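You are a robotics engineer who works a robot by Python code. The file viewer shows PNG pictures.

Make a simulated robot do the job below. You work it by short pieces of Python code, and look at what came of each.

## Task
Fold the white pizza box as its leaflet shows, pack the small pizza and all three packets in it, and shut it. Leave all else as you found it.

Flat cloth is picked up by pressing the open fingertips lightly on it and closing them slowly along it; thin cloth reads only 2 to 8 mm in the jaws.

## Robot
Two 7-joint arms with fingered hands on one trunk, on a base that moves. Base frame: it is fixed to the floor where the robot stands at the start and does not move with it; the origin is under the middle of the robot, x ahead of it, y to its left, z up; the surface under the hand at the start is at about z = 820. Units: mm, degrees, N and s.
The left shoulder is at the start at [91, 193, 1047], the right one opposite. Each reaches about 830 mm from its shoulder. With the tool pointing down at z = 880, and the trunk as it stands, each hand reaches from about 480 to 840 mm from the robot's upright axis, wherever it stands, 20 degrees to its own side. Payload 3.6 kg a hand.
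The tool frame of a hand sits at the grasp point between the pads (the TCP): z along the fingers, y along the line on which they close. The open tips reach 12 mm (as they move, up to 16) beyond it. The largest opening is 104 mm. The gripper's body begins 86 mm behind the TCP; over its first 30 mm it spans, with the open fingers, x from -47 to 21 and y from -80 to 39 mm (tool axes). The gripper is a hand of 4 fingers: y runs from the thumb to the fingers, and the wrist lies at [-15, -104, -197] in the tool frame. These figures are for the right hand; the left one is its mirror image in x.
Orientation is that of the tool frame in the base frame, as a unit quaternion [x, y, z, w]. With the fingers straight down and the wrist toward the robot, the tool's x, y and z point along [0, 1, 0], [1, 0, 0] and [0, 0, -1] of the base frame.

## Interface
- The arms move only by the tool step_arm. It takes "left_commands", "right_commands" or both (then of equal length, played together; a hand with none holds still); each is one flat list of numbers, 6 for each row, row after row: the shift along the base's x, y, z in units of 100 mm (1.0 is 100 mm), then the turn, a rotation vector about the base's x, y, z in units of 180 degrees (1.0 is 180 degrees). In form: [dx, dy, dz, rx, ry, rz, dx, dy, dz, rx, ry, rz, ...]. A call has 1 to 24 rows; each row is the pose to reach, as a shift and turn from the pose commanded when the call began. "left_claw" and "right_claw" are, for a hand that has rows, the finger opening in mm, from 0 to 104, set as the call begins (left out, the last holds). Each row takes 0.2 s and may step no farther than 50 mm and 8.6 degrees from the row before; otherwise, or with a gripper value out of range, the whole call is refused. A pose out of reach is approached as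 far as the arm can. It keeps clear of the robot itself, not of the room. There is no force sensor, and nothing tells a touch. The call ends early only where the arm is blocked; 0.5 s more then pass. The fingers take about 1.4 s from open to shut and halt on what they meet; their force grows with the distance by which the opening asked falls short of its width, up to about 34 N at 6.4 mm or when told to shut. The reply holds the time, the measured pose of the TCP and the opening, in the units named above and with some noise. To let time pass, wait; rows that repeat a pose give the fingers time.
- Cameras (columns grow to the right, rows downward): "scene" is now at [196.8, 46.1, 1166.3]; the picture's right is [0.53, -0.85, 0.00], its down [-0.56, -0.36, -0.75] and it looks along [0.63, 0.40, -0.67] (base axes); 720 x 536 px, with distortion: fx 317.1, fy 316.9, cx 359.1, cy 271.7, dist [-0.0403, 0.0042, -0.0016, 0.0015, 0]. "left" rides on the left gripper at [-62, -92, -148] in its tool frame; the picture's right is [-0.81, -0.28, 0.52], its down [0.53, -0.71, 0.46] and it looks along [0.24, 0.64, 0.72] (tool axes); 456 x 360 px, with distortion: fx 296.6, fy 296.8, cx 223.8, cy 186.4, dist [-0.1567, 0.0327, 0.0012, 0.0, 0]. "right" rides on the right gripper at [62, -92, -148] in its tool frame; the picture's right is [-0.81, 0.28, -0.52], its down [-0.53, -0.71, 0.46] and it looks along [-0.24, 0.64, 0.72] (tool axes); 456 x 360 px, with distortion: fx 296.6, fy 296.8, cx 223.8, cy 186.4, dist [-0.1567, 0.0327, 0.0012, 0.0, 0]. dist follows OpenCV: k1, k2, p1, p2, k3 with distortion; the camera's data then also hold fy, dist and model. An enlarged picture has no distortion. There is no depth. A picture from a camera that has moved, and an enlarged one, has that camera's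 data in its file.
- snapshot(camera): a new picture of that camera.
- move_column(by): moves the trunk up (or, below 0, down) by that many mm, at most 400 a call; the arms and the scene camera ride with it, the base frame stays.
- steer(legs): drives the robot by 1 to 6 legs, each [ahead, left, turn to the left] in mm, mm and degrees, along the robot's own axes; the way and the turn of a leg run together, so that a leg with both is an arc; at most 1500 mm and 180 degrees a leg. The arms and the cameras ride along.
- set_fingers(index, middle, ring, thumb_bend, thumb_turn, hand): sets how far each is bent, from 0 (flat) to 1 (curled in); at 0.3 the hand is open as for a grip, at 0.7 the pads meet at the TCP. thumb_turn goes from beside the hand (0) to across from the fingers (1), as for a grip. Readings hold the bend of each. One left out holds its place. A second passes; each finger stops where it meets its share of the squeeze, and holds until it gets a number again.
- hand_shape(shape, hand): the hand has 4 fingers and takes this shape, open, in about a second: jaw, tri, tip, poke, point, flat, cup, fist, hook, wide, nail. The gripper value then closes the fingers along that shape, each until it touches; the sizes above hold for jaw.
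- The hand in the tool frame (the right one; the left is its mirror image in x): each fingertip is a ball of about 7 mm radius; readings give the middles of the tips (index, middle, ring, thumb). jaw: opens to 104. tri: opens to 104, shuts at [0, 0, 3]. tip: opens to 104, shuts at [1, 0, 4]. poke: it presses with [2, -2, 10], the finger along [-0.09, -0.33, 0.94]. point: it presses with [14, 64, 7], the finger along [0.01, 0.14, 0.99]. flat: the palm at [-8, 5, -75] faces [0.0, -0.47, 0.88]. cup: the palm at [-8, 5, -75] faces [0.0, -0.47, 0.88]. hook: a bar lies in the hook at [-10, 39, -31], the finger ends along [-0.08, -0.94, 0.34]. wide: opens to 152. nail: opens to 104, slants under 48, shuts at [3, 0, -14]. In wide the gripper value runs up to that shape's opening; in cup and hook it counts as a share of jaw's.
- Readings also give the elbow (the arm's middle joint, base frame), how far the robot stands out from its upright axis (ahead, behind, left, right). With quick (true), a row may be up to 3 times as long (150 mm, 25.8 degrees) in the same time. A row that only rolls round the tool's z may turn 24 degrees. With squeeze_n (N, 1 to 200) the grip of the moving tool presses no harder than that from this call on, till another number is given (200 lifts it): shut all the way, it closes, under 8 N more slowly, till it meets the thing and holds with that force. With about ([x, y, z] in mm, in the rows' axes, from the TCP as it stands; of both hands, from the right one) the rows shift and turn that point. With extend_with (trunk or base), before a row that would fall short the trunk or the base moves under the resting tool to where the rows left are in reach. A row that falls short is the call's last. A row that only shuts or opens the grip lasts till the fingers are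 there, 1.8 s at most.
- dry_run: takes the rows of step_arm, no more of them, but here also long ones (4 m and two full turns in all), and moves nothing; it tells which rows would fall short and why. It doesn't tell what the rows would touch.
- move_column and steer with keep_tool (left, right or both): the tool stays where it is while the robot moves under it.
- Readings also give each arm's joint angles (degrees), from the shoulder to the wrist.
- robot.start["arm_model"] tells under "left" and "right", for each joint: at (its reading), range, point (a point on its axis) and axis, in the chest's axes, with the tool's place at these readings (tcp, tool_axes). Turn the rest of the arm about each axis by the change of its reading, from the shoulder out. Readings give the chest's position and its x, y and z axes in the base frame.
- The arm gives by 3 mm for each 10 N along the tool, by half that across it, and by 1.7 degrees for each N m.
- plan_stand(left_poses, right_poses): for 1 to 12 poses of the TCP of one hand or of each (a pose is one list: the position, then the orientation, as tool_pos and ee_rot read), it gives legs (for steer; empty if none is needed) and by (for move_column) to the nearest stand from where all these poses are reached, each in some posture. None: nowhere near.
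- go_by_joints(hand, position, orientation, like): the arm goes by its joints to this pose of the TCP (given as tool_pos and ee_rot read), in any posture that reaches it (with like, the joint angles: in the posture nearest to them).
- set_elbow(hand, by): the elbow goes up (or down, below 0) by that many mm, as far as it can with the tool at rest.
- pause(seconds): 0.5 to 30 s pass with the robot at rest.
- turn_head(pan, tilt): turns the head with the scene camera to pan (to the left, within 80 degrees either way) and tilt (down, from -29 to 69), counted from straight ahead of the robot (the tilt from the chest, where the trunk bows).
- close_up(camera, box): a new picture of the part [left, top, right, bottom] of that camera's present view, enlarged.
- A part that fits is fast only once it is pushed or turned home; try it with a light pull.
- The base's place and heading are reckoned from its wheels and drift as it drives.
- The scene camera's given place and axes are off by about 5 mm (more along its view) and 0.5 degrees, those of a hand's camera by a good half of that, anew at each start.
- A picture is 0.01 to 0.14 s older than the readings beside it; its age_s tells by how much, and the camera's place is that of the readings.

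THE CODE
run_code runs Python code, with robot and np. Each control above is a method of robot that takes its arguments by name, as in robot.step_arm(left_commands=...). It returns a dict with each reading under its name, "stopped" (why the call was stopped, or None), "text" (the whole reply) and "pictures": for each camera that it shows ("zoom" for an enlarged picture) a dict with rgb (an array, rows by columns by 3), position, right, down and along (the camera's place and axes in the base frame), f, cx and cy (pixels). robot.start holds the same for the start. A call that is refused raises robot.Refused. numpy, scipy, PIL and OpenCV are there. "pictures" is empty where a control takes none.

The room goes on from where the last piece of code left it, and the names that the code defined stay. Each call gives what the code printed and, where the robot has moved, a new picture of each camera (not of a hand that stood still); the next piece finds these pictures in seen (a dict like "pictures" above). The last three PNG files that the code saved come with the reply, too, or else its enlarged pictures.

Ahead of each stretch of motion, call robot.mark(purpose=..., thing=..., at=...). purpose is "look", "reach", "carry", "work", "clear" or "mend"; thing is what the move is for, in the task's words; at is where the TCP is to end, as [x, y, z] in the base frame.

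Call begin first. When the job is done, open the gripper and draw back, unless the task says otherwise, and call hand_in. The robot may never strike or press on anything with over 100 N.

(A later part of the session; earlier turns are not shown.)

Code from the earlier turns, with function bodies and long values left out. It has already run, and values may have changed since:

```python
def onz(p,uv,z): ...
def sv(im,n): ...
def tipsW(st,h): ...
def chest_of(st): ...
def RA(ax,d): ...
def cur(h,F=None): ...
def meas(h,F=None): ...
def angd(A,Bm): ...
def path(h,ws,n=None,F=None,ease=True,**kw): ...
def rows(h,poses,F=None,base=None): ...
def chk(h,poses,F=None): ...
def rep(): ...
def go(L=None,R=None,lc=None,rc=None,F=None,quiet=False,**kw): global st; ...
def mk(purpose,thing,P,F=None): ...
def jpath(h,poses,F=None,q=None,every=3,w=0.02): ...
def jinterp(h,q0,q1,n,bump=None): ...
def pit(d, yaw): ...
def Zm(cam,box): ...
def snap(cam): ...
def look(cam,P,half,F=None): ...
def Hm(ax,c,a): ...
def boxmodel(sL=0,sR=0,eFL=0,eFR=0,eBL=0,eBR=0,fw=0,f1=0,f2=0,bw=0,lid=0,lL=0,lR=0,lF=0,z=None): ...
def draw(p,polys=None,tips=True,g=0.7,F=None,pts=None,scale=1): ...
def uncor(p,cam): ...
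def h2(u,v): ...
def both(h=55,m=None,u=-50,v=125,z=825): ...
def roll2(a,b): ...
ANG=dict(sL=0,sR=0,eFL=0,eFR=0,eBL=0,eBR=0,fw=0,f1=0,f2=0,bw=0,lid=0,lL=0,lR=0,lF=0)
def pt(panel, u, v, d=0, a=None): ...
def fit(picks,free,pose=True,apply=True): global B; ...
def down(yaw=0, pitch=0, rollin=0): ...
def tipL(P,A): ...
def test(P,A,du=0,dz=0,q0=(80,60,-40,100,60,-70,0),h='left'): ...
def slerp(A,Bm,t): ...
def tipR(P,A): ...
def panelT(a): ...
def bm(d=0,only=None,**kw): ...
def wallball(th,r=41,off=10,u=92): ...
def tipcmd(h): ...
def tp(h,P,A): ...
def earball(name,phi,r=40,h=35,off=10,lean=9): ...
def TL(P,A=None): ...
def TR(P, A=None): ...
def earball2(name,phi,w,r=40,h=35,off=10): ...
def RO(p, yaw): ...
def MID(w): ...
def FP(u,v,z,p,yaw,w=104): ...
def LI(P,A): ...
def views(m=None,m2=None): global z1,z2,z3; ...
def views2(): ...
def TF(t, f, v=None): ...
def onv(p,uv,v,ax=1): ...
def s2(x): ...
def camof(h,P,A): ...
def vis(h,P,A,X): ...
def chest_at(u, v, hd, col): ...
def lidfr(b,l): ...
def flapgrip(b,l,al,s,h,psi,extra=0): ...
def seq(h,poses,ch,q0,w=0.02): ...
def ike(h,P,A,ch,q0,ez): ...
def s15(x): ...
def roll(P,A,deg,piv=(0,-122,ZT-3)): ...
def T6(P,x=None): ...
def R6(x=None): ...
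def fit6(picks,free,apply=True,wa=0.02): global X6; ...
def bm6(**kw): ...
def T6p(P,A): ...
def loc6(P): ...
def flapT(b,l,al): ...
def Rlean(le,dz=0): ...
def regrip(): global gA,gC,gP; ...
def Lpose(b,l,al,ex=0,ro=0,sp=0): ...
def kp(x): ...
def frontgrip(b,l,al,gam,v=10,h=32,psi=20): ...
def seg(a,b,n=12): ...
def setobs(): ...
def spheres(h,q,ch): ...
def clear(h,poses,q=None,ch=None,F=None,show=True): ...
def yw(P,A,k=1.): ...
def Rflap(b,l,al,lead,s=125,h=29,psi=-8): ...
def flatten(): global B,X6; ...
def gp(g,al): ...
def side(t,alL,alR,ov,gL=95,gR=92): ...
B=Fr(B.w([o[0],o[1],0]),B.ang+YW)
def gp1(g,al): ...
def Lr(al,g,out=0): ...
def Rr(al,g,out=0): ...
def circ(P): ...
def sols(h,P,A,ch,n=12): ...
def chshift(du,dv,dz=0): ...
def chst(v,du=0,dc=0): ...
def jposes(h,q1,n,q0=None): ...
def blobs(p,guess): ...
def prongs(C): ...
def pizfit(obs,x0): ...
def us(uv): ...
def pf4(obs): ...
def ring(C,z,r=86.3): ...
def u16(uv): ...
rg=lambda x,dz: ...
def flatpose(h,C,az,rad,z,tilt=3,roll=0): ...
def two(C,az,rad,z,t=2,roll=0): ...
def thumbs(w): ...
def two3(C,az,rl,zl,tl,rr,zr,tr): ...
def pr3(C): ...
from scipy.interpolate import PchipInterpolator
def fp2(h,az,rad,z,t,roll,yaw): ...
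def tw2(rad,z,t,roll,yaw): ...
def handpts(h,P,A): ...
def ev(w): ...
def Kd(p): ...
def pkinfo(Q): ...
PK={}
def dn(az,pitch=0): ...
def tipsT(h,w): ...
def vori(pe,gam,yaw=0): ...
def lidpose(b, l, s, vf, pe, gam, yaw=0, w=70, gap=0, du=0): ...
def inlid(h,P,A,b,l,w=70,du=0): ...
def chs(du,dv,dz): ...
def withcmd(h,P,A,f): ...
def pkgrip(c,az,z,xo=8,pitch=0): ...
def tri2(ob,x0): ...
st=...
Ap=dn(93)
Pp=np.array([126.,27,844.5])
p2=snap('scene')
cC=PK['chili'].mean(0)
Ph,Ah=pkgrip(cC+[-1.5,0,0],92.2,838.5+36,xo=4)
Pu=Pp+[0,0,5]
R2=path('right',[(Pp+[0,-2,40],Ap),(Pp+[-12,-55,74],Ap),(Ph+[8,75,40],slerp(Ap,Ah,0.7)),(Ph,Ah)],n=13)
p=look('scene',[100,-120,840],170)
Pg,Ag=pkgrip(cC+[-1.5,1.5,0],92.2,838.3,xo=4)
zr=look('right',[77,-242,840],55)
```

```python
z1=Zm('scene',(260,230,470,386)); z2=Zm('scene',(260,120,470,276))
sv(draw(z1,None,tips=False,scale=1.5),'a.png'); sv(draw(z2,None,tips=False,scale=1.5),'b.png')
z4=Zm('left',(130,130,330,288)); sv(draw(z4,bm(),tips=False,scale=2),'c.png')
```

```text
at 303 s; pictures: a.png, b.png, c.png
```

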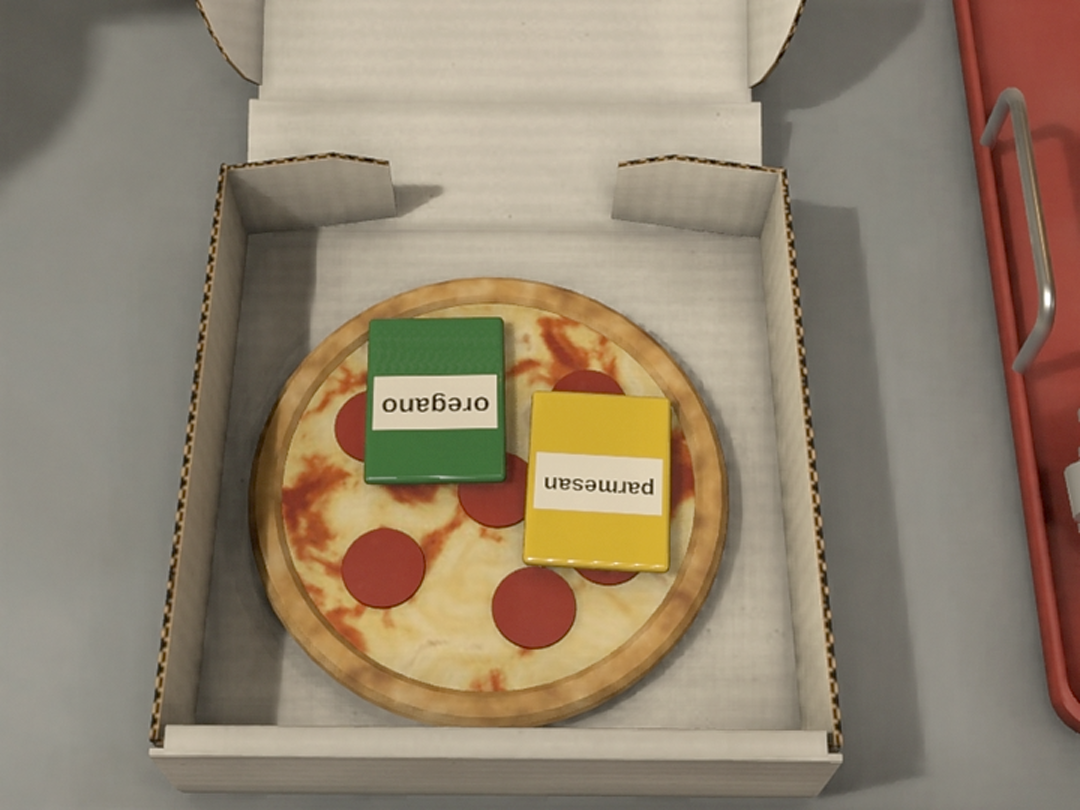

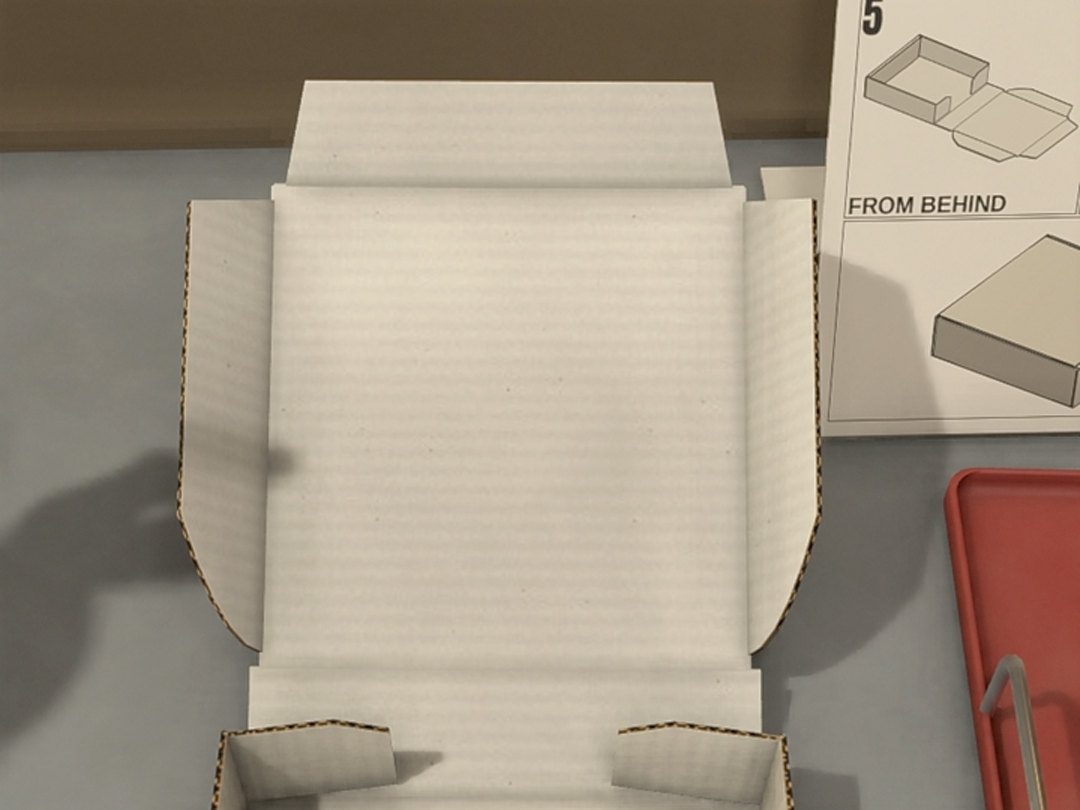

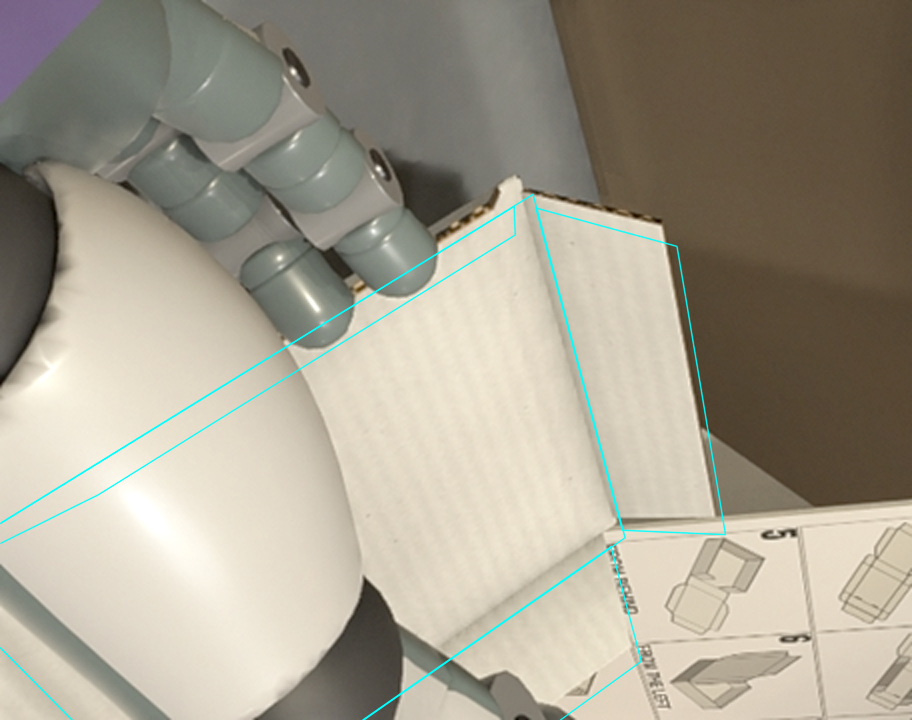

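```python
picks=[(z1,s15((222,166)),('sL',210.5,153.5,1.5)),(z1,s15((785,169)),('sR',210.5,-153.5,1.5)),(z1,s15((155,745)),('sL',1,153.5,1.5)),(z1,s15((837,751)),('sR',1,-153.5,1.5)),
(z1,s15((249,99)),('bw',265,102)),(z1,s15((761,102)),('bw',265,-102)),(z1,s15((388,162)),('eBL',270,142,1.5)),(z1,s15((620,164)),('eBR',270,-142,1.5)),
(z2,s15((305,80)),('lF',512,81,1.5)),(z2,s15((713,82)),('lF',512,-81,1.5)),(z2,s15((272,184)),('lid',469,98.3)),(z2,s15((745,185)),('lid',469,-98.3)),(z2,s15((189,201)),('lL',445.5,141,1.5)),(z2,s15((814,199)),('lR',445.5,-141,1.5)),(z2,s15((179,514)),('lL',318,141,1.5)),(z2,s15((820,513)),('lR',318,-141,1.5)),
(z4,s2((517,178)),('lid',469,98.3,1.5)),(z4,s2((662,220)),('lF',512,81,1.5)),(z4,s2((716,517)),('lF',512,-81,1.5))]
Bprev=B; fit(picks,['bw','lid','lL','lR','lF','sL','sR','eBL','eBR']); print(B.o,B.ang); setobs()
sv(draw(z1,bm(),tips=False,scale=1.5),'a.png'); sv(draw(z2,bm(),tips=False,scale=1.5),'b.png')
p=snap('scene'); print('table front',B.l(onz(p,np.array([[200,410],[420,407]],float),820.5)).round(), 'rear',B.l(onz(z2,np.array([s15((100,151)),s15((780,140))]),820.5)).round(),'leaflet',B.l(onz(z2,np.array([s15((828,436)),s15((762,168))]),820.5)).round())
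```

```text
shift [-0.7  3.1  0.2] {'bw': np.float64(26.9), 'lid': np.float64(-2.8), 'lL': np.float64(52.1), 'lR': np.float64(61.5), 'lF': np.float64(51.7), 'sL': np.float64(90.7), 'sR': np.float64(90.9), 'eBL': np.float64(81.9), 'eBR': np.float64(82.0)} res [0.9 0.9 0.8 1.1 0.5 0.5 0.4 0.8 0.1 0.3 1.  1.5 0.3 0.3 0.4 0.4 0.8 1.8 0.8]
[336.3 317.6   0. ] 20.563297697005456
table front [[ -46.  254.  820.]
 [ -36. -103.  820.]] rear [[ 615.  218.  820.]
 [ 627. -143.  820.]] leaflet [[ 412. -148.  820.]
 [ 604. -132.  820.]]
at 303 s; pictures: a.png, b.png
```

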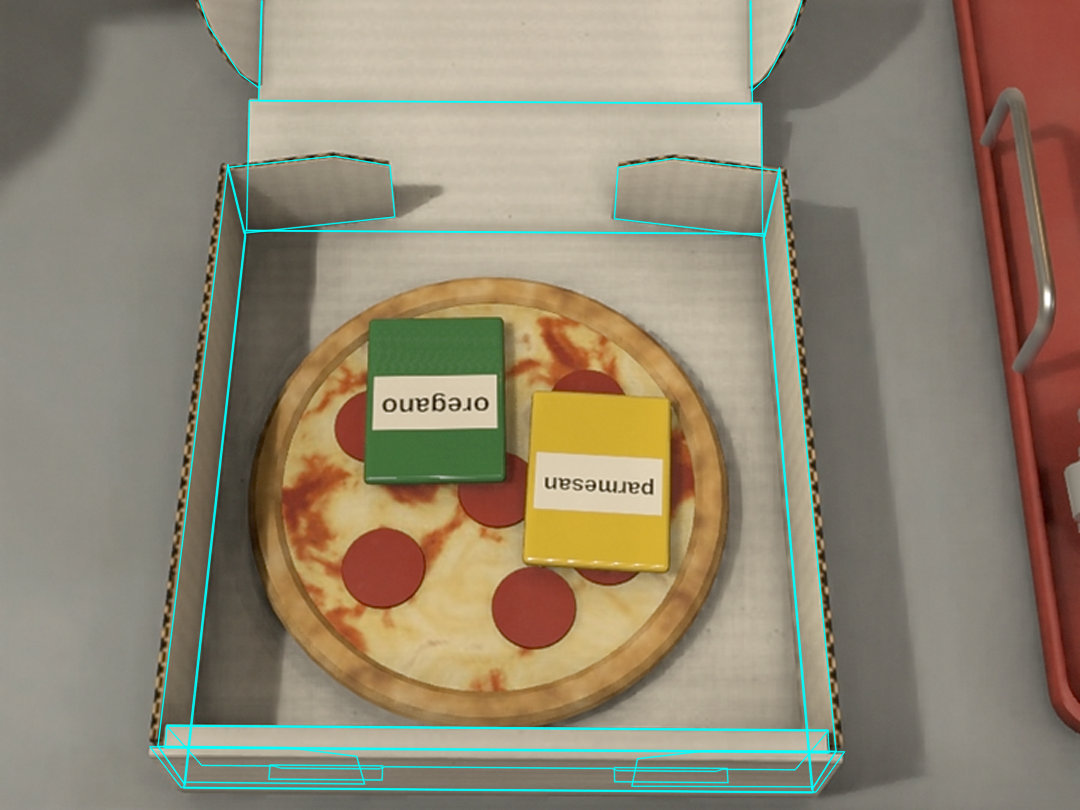

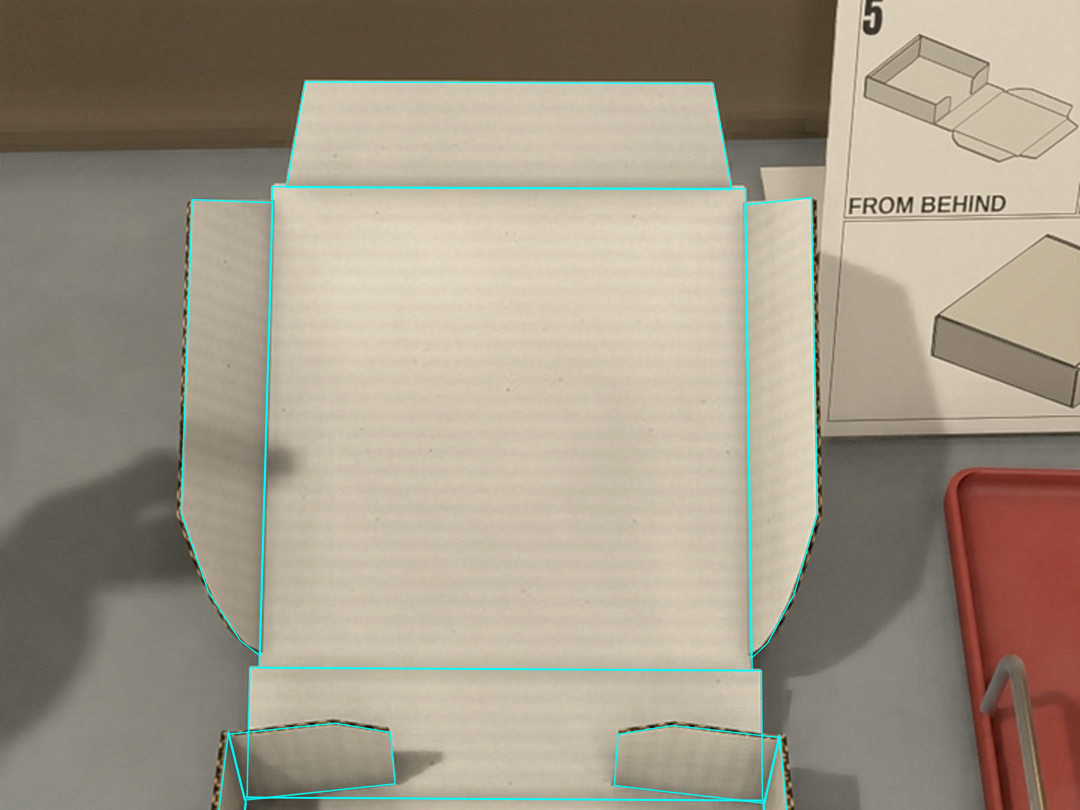

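```python
P0,A0=cur('right'); Ap=dn(91); Pp=np.array([57.,25,849])
R=path('right',[(P0+[0,2,32],A0),(P0+[-2,52,68],A0),(Pp+[2,-75,68],Ap),(Pp+[0,-5,38],Ap),(Pp,Ap)],n=15)
clear('right',R); print(chk('right',R)); r=robot.dry_run(right_commands=rows('right',R)); print(r['text'][:200])
if 'short' not in r['text']:
    mk('carry','chili packet',Pp)
    go(None,R)
    p=look('scene',[100,0,840],130); sv(draw(p,None,scale=1.5),'a.png')
# plan the next: wall pinch and lid lift
ch=chest_of(st)
def wallpose(u,z,lean,du=0,dv=0):
    A=RA([0,1,0],-lean)@dn(90); return np.array([u+du,-102.7+dv,z])-A@[0,0,3.],A
for lean in(0,15,25):
    P,A=wallpose(34,857,lean); print(lean,(P+tipsT('right',3)@A.T).round().tolist(),(P+A@[-15,-104,-197]).round()); clear('right',path('right',[(P,A)]))
```

```text
right {'table': (100, 14, 8), 'box': (68, 14, 8), 'handles': (90, 0, 8), 'pizza': (89, 14, 8)} [  56.   36.  -75.  116. -122.   57.  160.]
[28.4  0.2]
every row is in reach
right fingertips at the last pose, as now bent (base frame): [[366.0, 387.0, 845.0], [382.0, 393.0, 845.0], [398.0, 398.0, 848.0], [393.0, 332.0, 846.0]]
left P [ 287.9  213.8 1035.7] err [-0.   0.2  0. ] 0.2 w 71.2 q [ 53  68 -55  97 142 -22  58] el [-112.  476. 1163.]
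right P [ 59.6  26.4 849.1] err [2.6 1.4 0.1] 0.3 w 45.6 q [  58   36  -76  116 -121   55  160] el [ -21. -351. 1064.]
0 [[28.0, -94.0, 856.0], [45.0, -94.0, 856.0], [62.0, -93.0, 860.0], [34.0, -112.0, 858.0]] [  49. -207. 1057.]
right {'table': (102, 0, 8), 'box': (54, 2, 8), 'handles': (95, 4, 8), 'pizza': (95, 0, 8)} [  54.   61.  -74.  126. -109.   46.  146.]
15 [[28.0, -94.0, 855.0], [45.0, -94.0, 859.0], [60.0, -93.0, 867.0], [34.0, -112.0, 857.0]] [  -3. -207. 1054.]
right {'table': (103, 0, 8), 'box': (55, 3, 8), 'handles': (115, 4, 8), 'pizza': (97, 0, 8)} [  47.   65.  -75.  134. -136.   39.  156.]
25 [[29.0, -94.0, 854.0], [44.0, -94.0, 861.0], [58.0, -93.0, 871.0], [34.0, -112.0, 857.0]] [ -37. -207. 1045.]
right {'table': (103, 0, 8), 'box': (49, 3, 8), 'handles': (127, 3, 8), 'pizza': (98, 0, 8)} [  39.   66.  -73.  137. -157.   36.  163.]
at 307 s; pictures: scene, right, a.png
```

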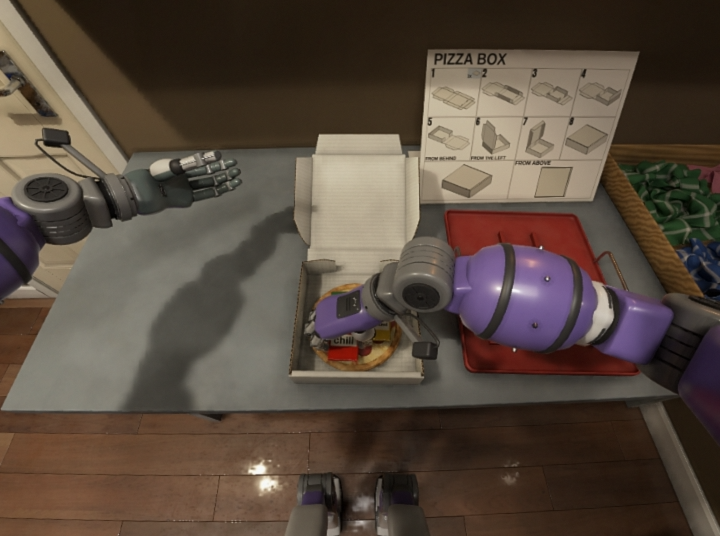

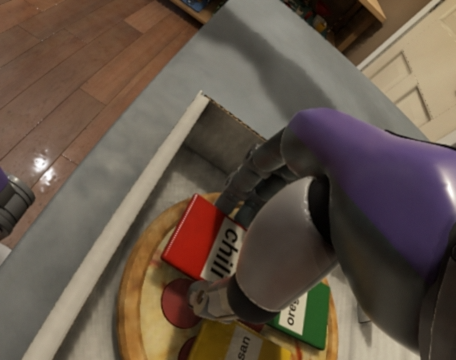

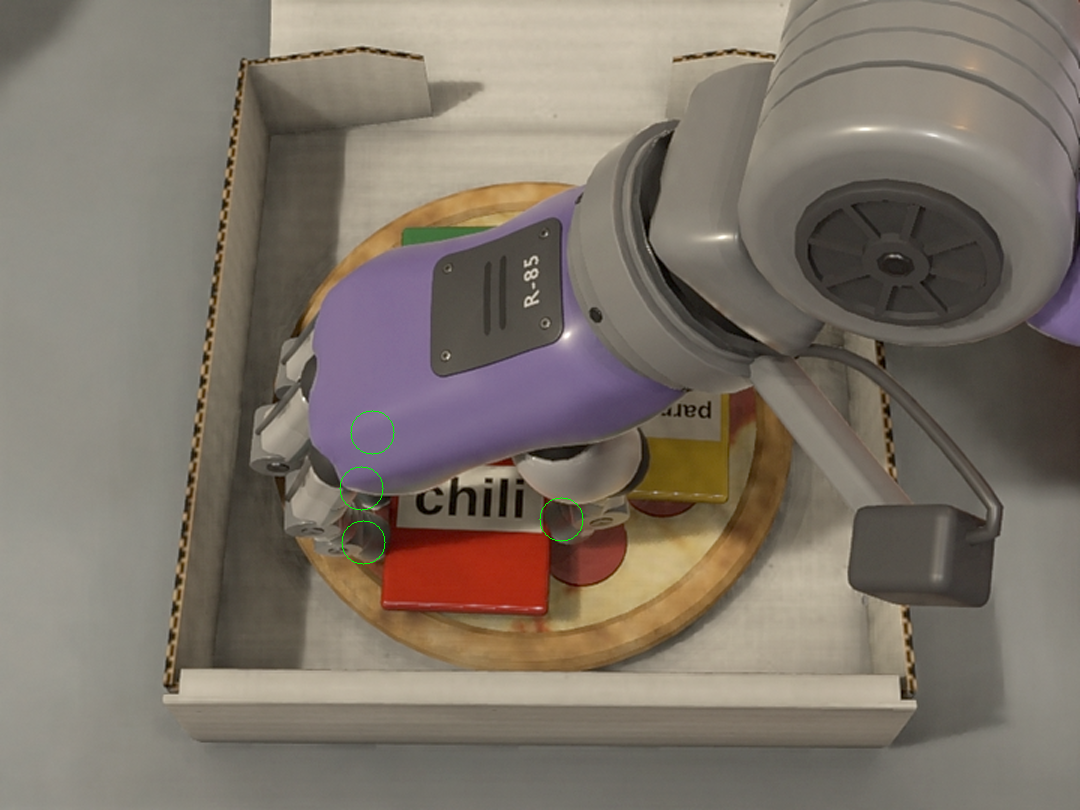

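```python
def handS(h,w):
    T=tipsT('right',w); S=[]
    for i,(mx,my,mz) in enumerate(((10,19,-72.4),(-11,27,-68),(-32,19,-74))):
        M=np.array([mx,my,mz],float); t=T[i]; dv=t[1:]-M[1:]; L_=np.linalg.norm(dv); a=np.arctan2(dv[0],dv[1])+np.arccos(min(1,L_/90.6))
        Pp_=np.array([(mx+t[0])/2,my+45*np.sin(a),mz+45*np.cos(a)])
        S+=[(t,7,'tip%d'%i)]+[(x,7.5,'f%d'%i) for x in np.linspace(t,Pp_,5)[1:]]+[(x,9.5,'p%d'%i) for x in np.linspace(Pp_,M,5)]
    k=w/70; t=T[3]; IP=np.array([2,-25-27*k,-15-5*k]); MC=np.array([4,-42-14*k,-52-6*k])
    S+=[(t,7.5,'thumb')]+[(x,9,'t') for x in np.linspace(t,IP,3)[1:]]+[(x,10,'t') for x in np.linspace(IP,MC,4)[1:]]+[(x,16,'thenar') for x in np.linspace(MC+[0,0,-10],[4,-45,-105],4)]
    for x in(2,-13,-28): S+=[(np.array([x,y,z],float),19,'body') for y,z in((14,-82),(-8,-95),(-32,-112))]
    S+=[(np.array([-14,-62,-140.]),31,'body'),(np.array([-15,-104,-197.]),44,'wrist'),(np.array([62,-92,-148.]),20,'cam')]
    m=np.array([-1,1,1]) if h=='left' else 1
    return np.array([s[0]*m for s in S]),np.array([s[1] for s in S]),[s[2] for s in S]
def pdist(X,Q):
    Q=np.array(Q,float); nn=np.cross(Q[1]-Q[0],Q[2]-Q[0]); nn/=np.linalg.norm(nn); dpl=(X-Q[0])@nn; E=np.roll(Q,-1,0)-Q
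    sg=np.array([np.cross(e,X-q)@nn for q,e in zip(Q,E)]); ins=(sg>=0).all(0)|(sg<=0).all(0)
    de=np.min([np.linalg.norm(X-q-np.clip((X-q)@e/(e@e),0,1)[:,None]*e,axis=1) for q,e in zip(Q,E)],0)
    return np.where(ins,np.abs(dpl),de)
def hclear(h,P,A,w,du=0,only=('lid','lL','lR','lF','bw','sL','sR','fw','eBL','eBR'),lim=14,**ang):
    X,r,nm=handS(h,w); X=P+X@A.T-[du,0,0]; o={}; PN=bm(1.5,**ang)
    for k in only:
        d=pdist(X,PN[k])-r-1.5
        for grp in(['tip0','tip1','tip2'],['thumb'],None):
            ii=[i for i,n_ in enumerate(nm) if (n_ in grp if grp else n_ not in('tip0','tip1','tip2','thumb'))]; i=ii[int(np.argmin(d[ii]))]
            if d[i]<lim: o[k+':'+nm[i]]=round(float(d[i]))
    o['table']=round(float((X[:,2]-r).min()-820.5)); return o
KA=np.array([(27,-3,135,76,140,80,25,0),(40,5,135,76,122,69,22,0),(52,15,137,75,102,57,17,4),(62,28,139,71,81,45,11,16),(70,42,141,63,60,33,5,30),(76,54,143,56,42,25,0,40)],float)
fA=PchipInterpolator(np.arange(6),KA)
def LA(x,gap=0):
    b,l,s,vf,pe,g,yw_,du=fA(x); return lidpose(b,l,s,vf,pe,g,yw_,70,gap,du)
for x in np.arange(0,5.1,0.5):
    b,l,s,vf,pe,g,yw_,du=fA(x); P,A=LA(x); PRw,ARw=wallpose(36,857,12,du)
    print(x,inlid('left',P,A,b,l,70,du).round().astype(int).tolist(),hclear('left',P,A,70,du,bw=b,lid=l),hclear('right',PRw,ARw,3,du,only=('lid','lR','lF'),lim=40,bw=b,lid=l))
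Ls=[LA(x) for x in np.linspace(0,5,21)]
Ppre,Apre=LA(0,gap=9); Pout=Ppre+[-22,62,4]
L0=path('left',[(Pout+[-8,18,25],Apre),(Pout,Apre),(Ppre,Apre)],n=10)
for P,A in L0[3:]: print(hclear('left',P,A,70))
q=clear('left',L0); clear('left',Ls,q=q); jpath('left',L0+Ls,every=4)
```

```text
0.0 [[150, 82, -8], [135, 76, -14], [119, 75, -20], [120, 72, 71]] {'lid:tip0': 0, 'lid:f0': 1, 'lL:tip0': 11, 'lL:f0': 3, 'table': 32} {'table': 28}
0.5 [[151, 81, -8], [135, 76, -13], [119, 76, -19], [121, 76, 71]] {'lid:tip0': 0, 'lid:f0': 2, 'lL:tip0': 12, 'lL:f0': 4, 'table': 57} {'table': 28}
1.0 [[151, 80, -9], [135, 76, -13], [119, 77, -18], [123, 83, 72]] {'lid:tip0': 0, 'lid:f0': 2, 'lL:tip0': 13, 'lL:f0': 5, 'table': 82} {'table': 28}
1.5 [[152, 78, -8], [136, 76, -12], [120, 77, -18], [126, 91, 71]] {'lid:tip0': -1, 'lid:f0': 3, 'lL:tip0': 14, 'lL:f0': 7, 'table': 105} {'table': 28}
2.0 [[154, 77, -9], [137, 75, -12], [121, 78, -17], [130, 101, 70]] {'lid:tip0': -1, 'lid:f0': 4, 'lL:f0': 9, 'table': 119} {'table': 28}
2.5 [[155, 74, -9], [138, 73, -11], [122, 77, -17], [135, 111, 66]] {'lid:tip0': -1, 'lid:f0': 5, 'lL:f0': 13, 'table': 130} {'table': 28}
3.0 [[156, 71, -8], [139, 71, -11], [123, 74, -16], [141, 120, 60]] {'lid:tip0': -1, 'lid:f0': 6, 'table': 145} {'table': 28}
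3.5 [[157, 67, -8], [140, 67, -11], [124, 70, -16], [145, 127, 51]] {'lid:tip0': -1, 'lid:f0': 7, 'lL:thumb': 9, 'lL:t': 8, 'table': 163} {'table': 28}
4.0 [[158, 63, -8], [141, 63, -10], [125, 65, -16], [148, 131, 41]] {'lid:tip0': -2, 'lid:f0': 8, 'lL:thumb': 1, 'lL:t': 6, 'table': 165} {'table': 28}
4.5 [[159, 59, -8], [142, 59, -10], [126, 61, -17], [149, 133, 33]] {'lid:tip0': -2, 'lid:f0': 8, 'lL:thumb': -1, 'lL:t': 8, 'table': 154} {'table': 28}
5.0 [[160, 56, -9], [143, 56, -10], [127, 57, -17], [149, 134, 25]] {'lid:tip0': -2, 'lid:f0': 9, 'lL:thumb': 2, 'lL:t': 12, 'table': 143} {'lR:body': 26, 'table': 28}
{'table': 78}
{'table': 60}
{'table': 39}
{'table': 27}
{'table': 25}
{'lid:tip0': 6, 'lid:f0': 13, 'lL:tip0': 7, 'lL:f0': 13, 'table': 24}
{'lid:tip0': 9, 'lid:f0': 10, 'lL:f0': 12, 'table': 23}
left {'table': (59, 9, 8), 'box': (91, 9, 8), 'handles': (337, 9, 8), 'pizza': (244, 9, 8)} [ 58.  35. -62.  67. 135. -18.  50.]
left {'table': (68, 0, 8), 'box': (91, 0, 8), 'handles': (337, 0, 8), 'pizza': (244, 0, 8)} [ 60.  36. -43.  75. 121. -88. -42.]
0 [ 54.  65. -56.  94. 140. -22.  58.] 0.0 0.0 [-103.  467. 1150.]
4 [ 54.  50. -57.  79. 138. -23.  51.] 0.0 0.0 [ -62.  415. 1096.]
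8 [ 56.  37. -60.  68. 136. -20.  49.] 0.0 0.0 [ -28.  362. 1068.]
12 [ 52.  36. -52.  73. 136. -23.  38.] 0.0 0.0 [ -40.  361. 1056.]
16 [ 47.  35. -39.  72. 139. -43.  12.] 0.0 0.0 [ -56.  359. 1043.]
20 [ 50.  35. -36.  66. 139. -66.  -7.] 0.0 0.0 [ -40.  357. 1053.]
24 [ 57.  34. -39.  63. 133. -83. -23.] 0.0 0.0 [ -14.  352. 1071.]
28 [ 60.  35. -42.  70. 125. -89. -37.] 0.0 0.0 [  -7.  356. 1082.]
30 [ 60.  36. -43.  75. 121. -88. -42.] 0.0 0.0 [ -11.  361. 1083.]
at 307 s; pictures: none, as the robot has not moved
```

```python
KA[3:,3]=[74,70,59]; fA=PchipInterpolator(np.arange(6),KA)
mk('clear','chili packet',Pp)
go(None,[(Pp,Ap)],rc=58,quiet=True)
PW,AWl=wallpose(35,858,12,dv=-0.5)
R=path('right',[(Pp+[0,-2,32],Ap),(Pp+[-10,-55,54],slerp(Ap,AWl,0.5)),(PW+[-3,6,38],AWl),(PW,AWl)],n=11)
Ppre,Apre=LA(0,gap=8); Pout=Ppre+[-22,62,4]
L=path('left',[(Pout+[-8,18,25],Apre),(Pout,Apre),(Ppre,Apre)],n=11)
print(chk('left',L),chk('right',R)); clear('right',R); clear('left',L)
print([hclear('right',P,A,58 if i<3 else 36,lim=6) for i,(P,A) in enumerate(R)])
mk('reach',"white pizza box: right wall and lid",PW)
if go(L[:3],R[:3],quiet=True): go(L[3:],R[3:],rc=30)
z1=Zm('scene',(230,110,510,390)); sv(draw(z1,bm(),scale=1.5),'a.png')
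pr=snap('right'); pl=snap('left'); sv(np.hstack([draw(pl,bm(),scale=1.6),draw(pr,bm(),scale=1.6)]),'c.png')
```

```text
[23.7  0. ] [24.5  2.1]
right {'table': (113, 10, 8), 'box': (62, 10, 8), 'handles': (111, 10, 8), 'pizza': (105, 0, 8)} [  49.   65.  -75.  133. -130.   40.  154.]
left {'table': (60, 9, 8), 'box': (91, 10, 8), 'handles': (337, 10, 8), 'pizza': (244, 10, 8)} [ 58.  35. -62.  68. 135. -18.  51.]
[{'table': 35}, {'table': 49}, {'table': 59}, {'table': 68}, {'table': 71}, {'table': 71}, {'table': 70}, {'table': 68}, {'table': 64}, {'table': 48}, {'table': 29}]
left P [373.5  80.2 919.1] err [ 2.8  1.5 -0. ] 0.2 w 71.3 q [ 58  35 -61  67 134 -19  51] el [ -18.  352. 1067.]
right P [ 38.1 -99.8 860. ] err [ 3.7  3.4 -0.9] 0.3 w 31.0 q [  48   64  -74  132 -128   41  152] el [-108. -460. 1131.]
at 311 s; pictures: scene, right, left, a.png, c.png
```

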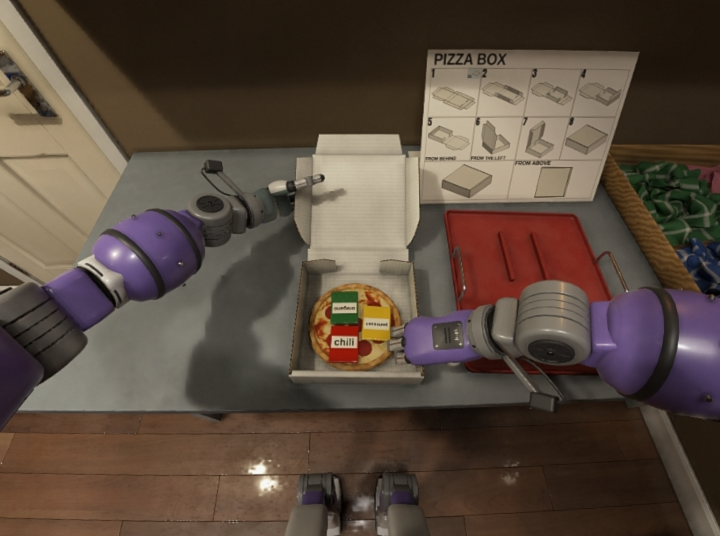

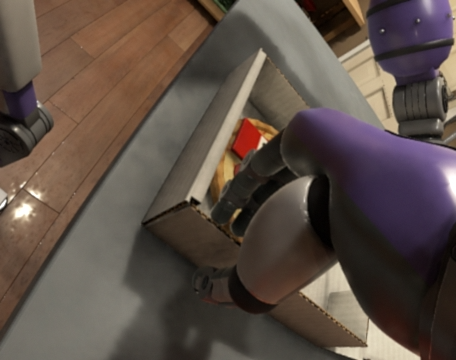

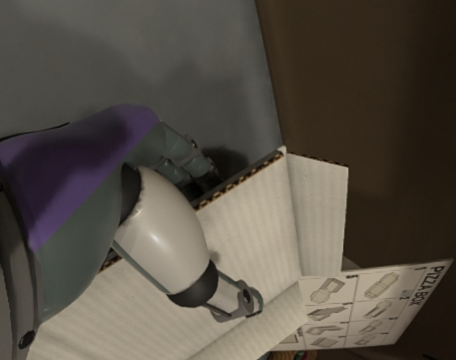

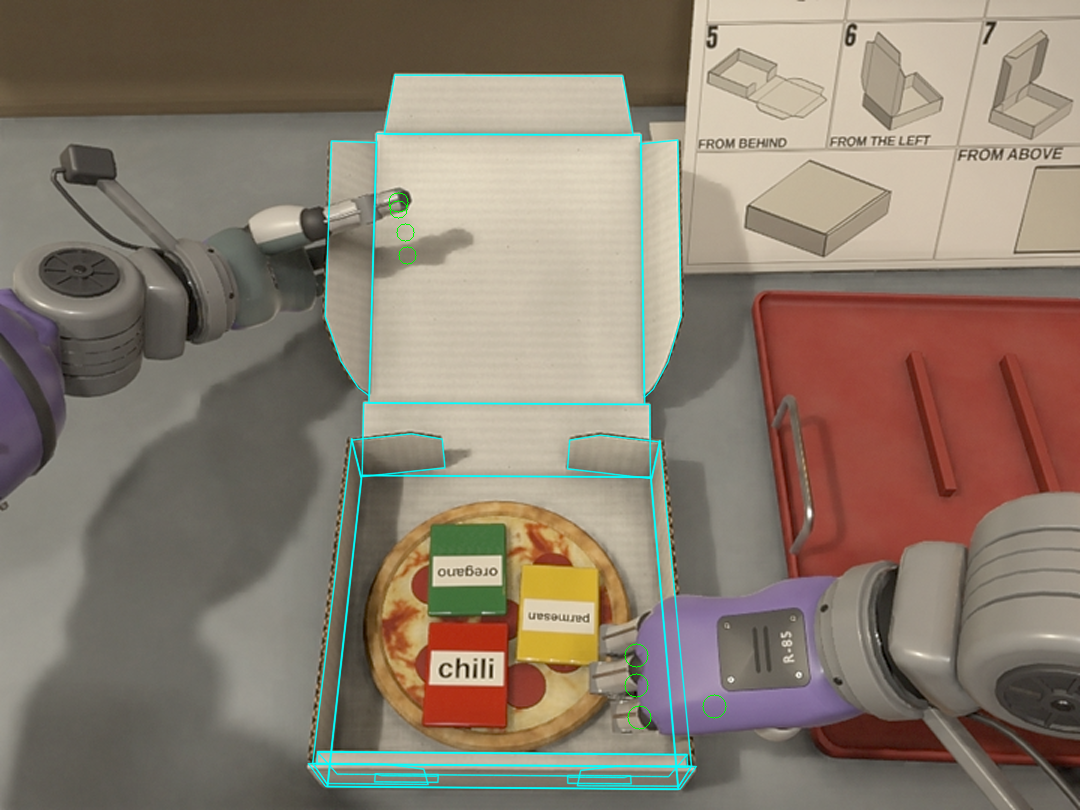

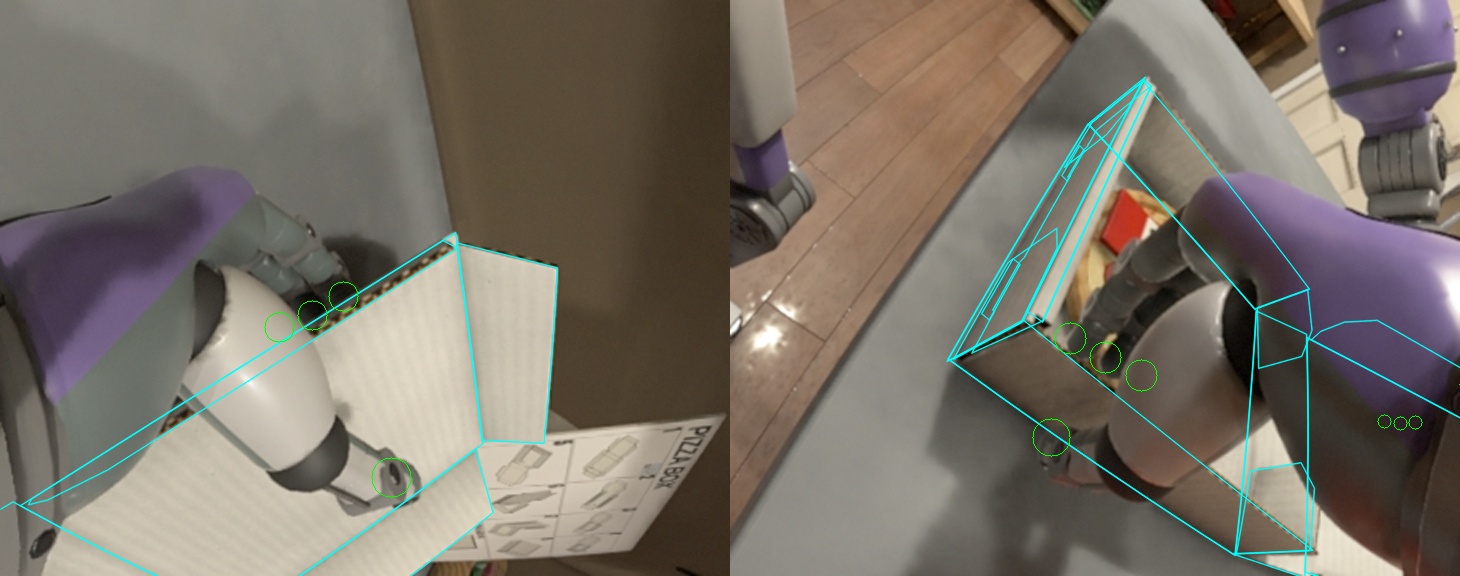

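```python
PW2=PW+[0,-3,0]
mk('reach','white pizza box: right wall',PW2)
go(None,[(PW2,AWl)]*3,rc=0,squeeze_n=200)
print(st['right_fingertips'])
KA[:3,3]=[72,72,73]; fA=PchipInterpolator(np.arange(6),KA)
xs=[0,0.2,0.5,0.85,1.2,1.55,1.9,2.25,2.6]
L=[LA(x) for x in xs]; R=[(PW2+[fA(x)[7],0,0],AWl) for x in xs]
print(chk('left',L))
mk('work','white pizza box: lid, raise',L[-1][0])
go(L,R); print(st['left_fingertips'],st['right_fingertips'])
b,l=fA(2.6)[:2]; du=fA(2.6)[7]
z1=Zm('scene',(200,60,530,390)); sv(draw(z1,{k:np.array(v)+[du,0,0] for k,v in bm(bw=b,lid=l).items()},scale=1.5),'a.png')
z2=Zm('scene',(285,215,435,325)); sv(draw(z2,None,scale=1.3),'b.png')
```

```text
left P [373.5  80.2 919. ] err [ 2.8  1.5 -0.1] 0.1 w 71.3 q [ 58  35 -61  67 134 -19  51] el [ -18.  352. 1067.]
right P [  37.4 -104.6  860.9] err [ 3.   1.6 -0. ] 0.3 w 8.8 q [  48   65  -74  132 -128   40  152] el [-107. -460. 1133.]
[[5.7, 10.1, 4.3], [-10.8, 10.6, 4.1], [-27.6, 10.1, -0.2], [-0.3, -13.5, 3.1]]
[21.7  9.7]
Traceback (most recent call last):
  File "code224", line 10, in <module>
    go(L,R); print(st['left_fingertips'],st['right_fingertips'])
    ~~^^^^^
  File "code12", line 71, in go
    st=robot.step_arm(**a)
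Refused: row 6 steps farther than a row can; nothing moved
at 312 s; pictures: scene, right
```

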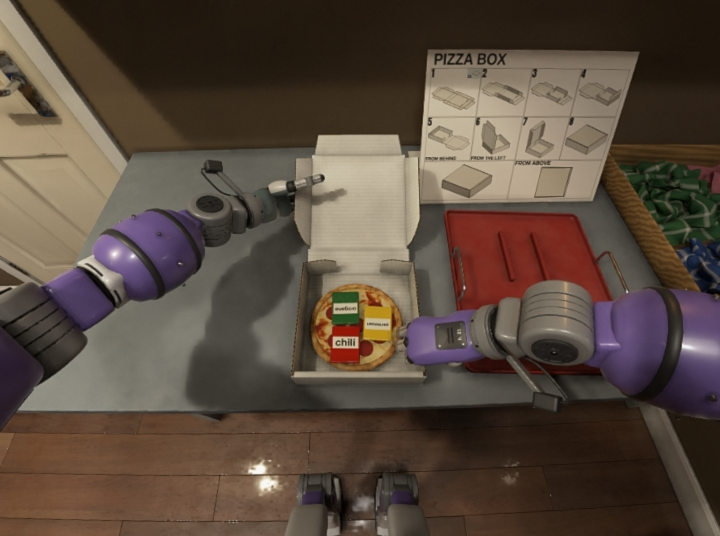

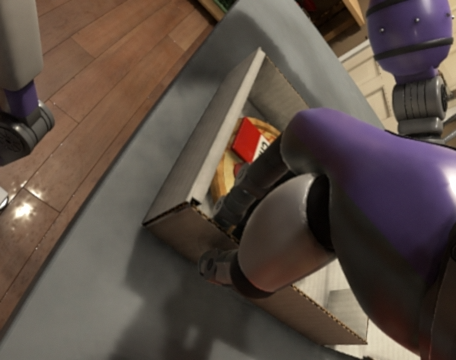

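```python
xs=np.r_[0,0.15,np.linspace(0.38,2.6,10)]
DV=np.array([0,-3.,0])
L=[(LA(x)[0]+DV,LA(x)[1]) for x in xs]; R=[(PW2+[fA(x)[7],0,0],AWl) for x in xs]
print(chk('left',L))
mk('work','white pizza box: lid, raise',L[-1][0])
go(L,R); print(st['left_fingertips'],st['right_fingertips'])
b,l=fA(2.6)[:2]; du=fA(2.6)[7]
z1=Zm('scene',(200,60,530,390)); sv(draw(z1,{k:np.array(v)+[du,-3,0] for k,v in bm(bw=b,lid=l).items()},scale=1.5),'a.png')
z2=Zm('scene',(285,215,435,325)); sv(draw(z2,None,scale=1.3),'b.png')
```

```text
[15.3  6.9]
left P [ 249.7   93.6 1012.4] err [1.6 0.4 0.6] 0.2 w 70.7 q [ 51  34 -35  66 137 -68  -8] el [ -39.  354. 1052.]
right P [  47.  -106.   861.2] err [2.1 0.2 0.3] 0.4 w 1.4 q [  50   64  -73  131 -125   40  150] el [-103. -461. 1134.]
[[-6.0, 42.0, 4.6], [11.5, 41.9, 4.0], [27.7, 43.1, -0.1], [-0.4, -43.0, 3.7]] [[7.1, 7.1, 4.3], [-9.8, 8.1, 3.2], [-27.3, 8.1, -1.4], [0.7, -3.5, 2.0]]
at 315 s; pictures: scene, right, left, a.png, b.png
```

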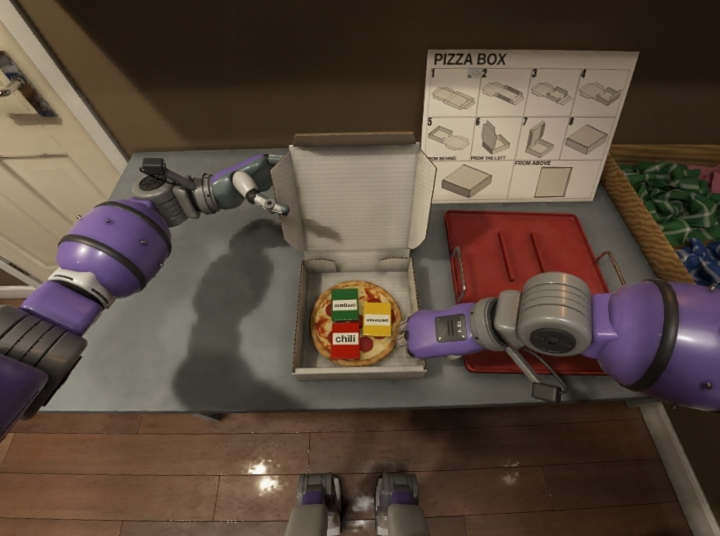

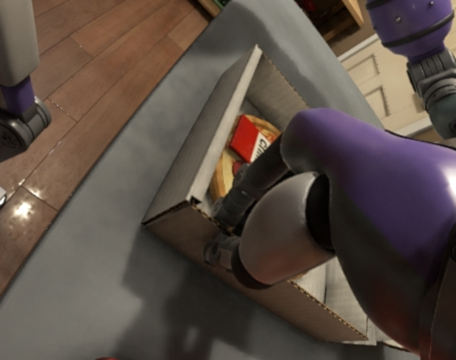

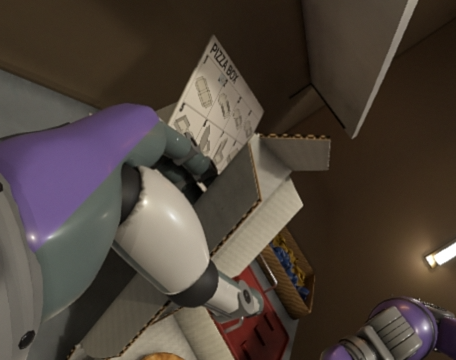

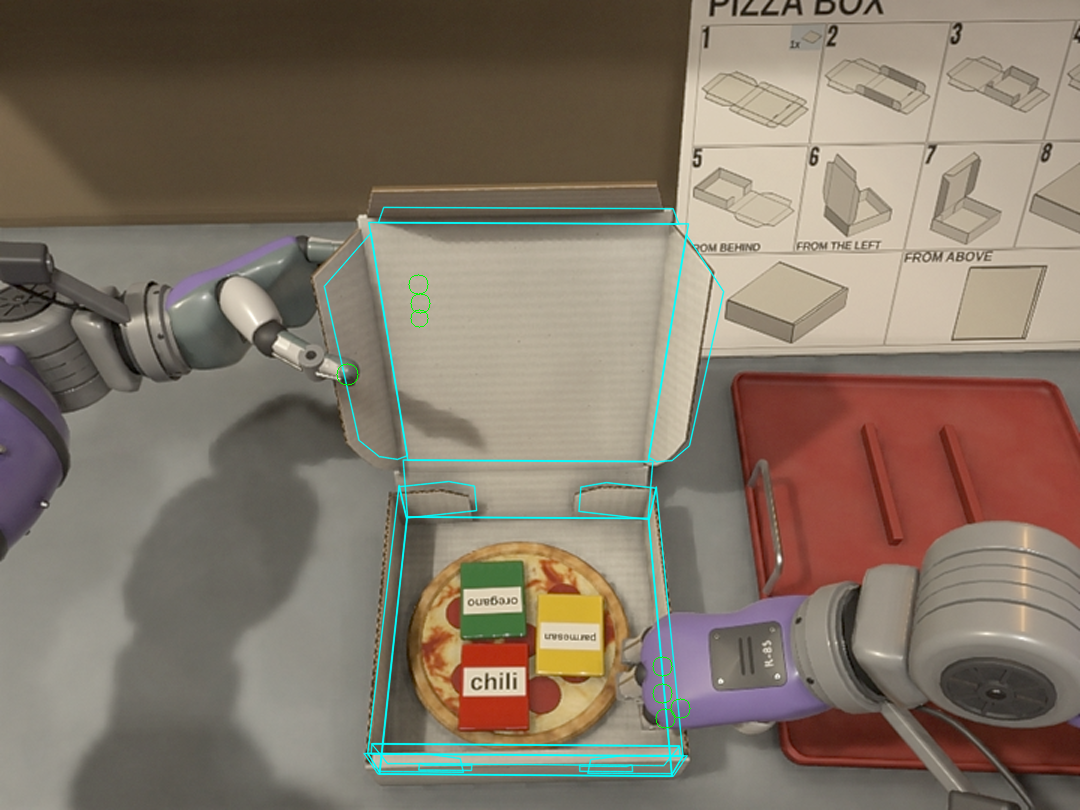

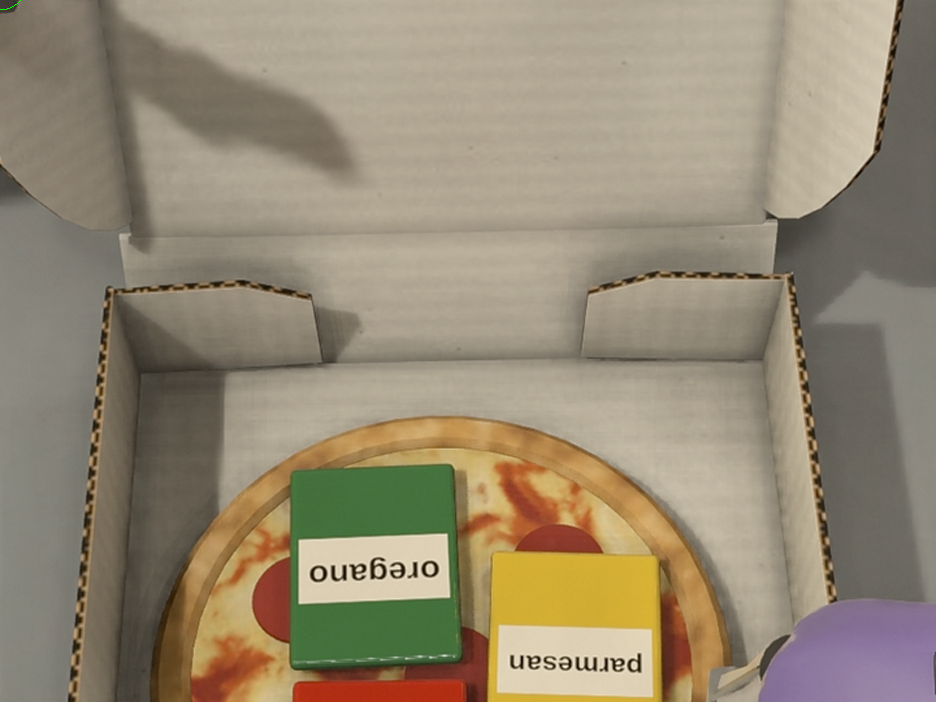

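```python
def s13(uv): return (np.array(uv,float)-0.15)/1.3
pl=snap('left')
ANG.update(bw=60,lid=22,eBL=88,eBR=88)
picks=[(z2,s13((109,291)),('sL',210.5,153.5,1.5)),(z2,s13((790,275)),('sR',210.5,-153.5,1.5)),(z1,s15((368,753)),('sL',1,153.5,1.5)),(z1,s15((684,746)),('sR',1,-153.5,1.5)),
(z2,s13((120,235)),('bw',265,102)),(z2,s13((777,224)),('bw',265,-102)),(z2,s13((311,296)),('eBL',270,142,1.5)),(z2,s13((589,292)),('eBR',270,-142,1.5)),
(z1,s15((372,188)),('lF',512,81,1.5)),(z1,s15((657,183)),('lF',512,-81,1.5)),(z1,s15((359,216)),('lid',469,98.3)),(z1,s15((672,210)),('lid',469,-98.3)),(z1,s15((314,277)),('lL',445.5,141,1.5)),(z1,s15((714,272)),('lR',445.5,-141,1.5)),
(pl,np.array((256,135.)),('lid',469,98.3,1.5)),(pl,np.array((330,138.)),('lF',512,81,1.5)),(pl,np.array((259,207.)),('lL',445.5,141,1.5))]
Bprev=B; fit(picks,['bw','lid','lL','lR','lF','eBL','eBR']); print(B.o,B.ang); setobs(); rep()
sv(draw(z1,bm(),scale=1.5),'a.png')
print(inlid('left',*meas('left'),ANG['bw'],ANG['lid']).round(1))
```

```text
shift [ 9.4 -5.1  1.9] {'bw': np.float64(70.6), 'lid': np.float64(4.6), 'lL': np.float64(54.4), 'lR': np.float64(62.2), 'lF': np.float64(51.4), 'eBL': np.float64(90.2), 'eBR': np.float64(90.8)} res [3.2 3.1 4.8 4.6 1.4 2.1 0.1 1.3 0.5 1.8 1.  1.8 0.4 0.3 3.9 2.9 5.8]
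[346.8 316.1   0. ] 22.472602936489686
left P [ 243.5   90.7 1012.4] err [1.6 0.4 0.6] 0.2 w 70.7 q [ 51  34 -35  66 137 -68  -8] el [ -36.  360. 1052.]
right P [  34.2 -102.1  861.2] err [2.1 0.1 0.3] 0.4 w 1.4 q [  50   64  -73  131 -125   40  150] el [-128. -452. 1134.]
[[154.9  67.5  -9. ]
 [138.5  67.1 -13.3]
 [123.3  70.1 -20.3]
 [129.5 109.   61. ]]
at 315 s; pictures: a.png
```

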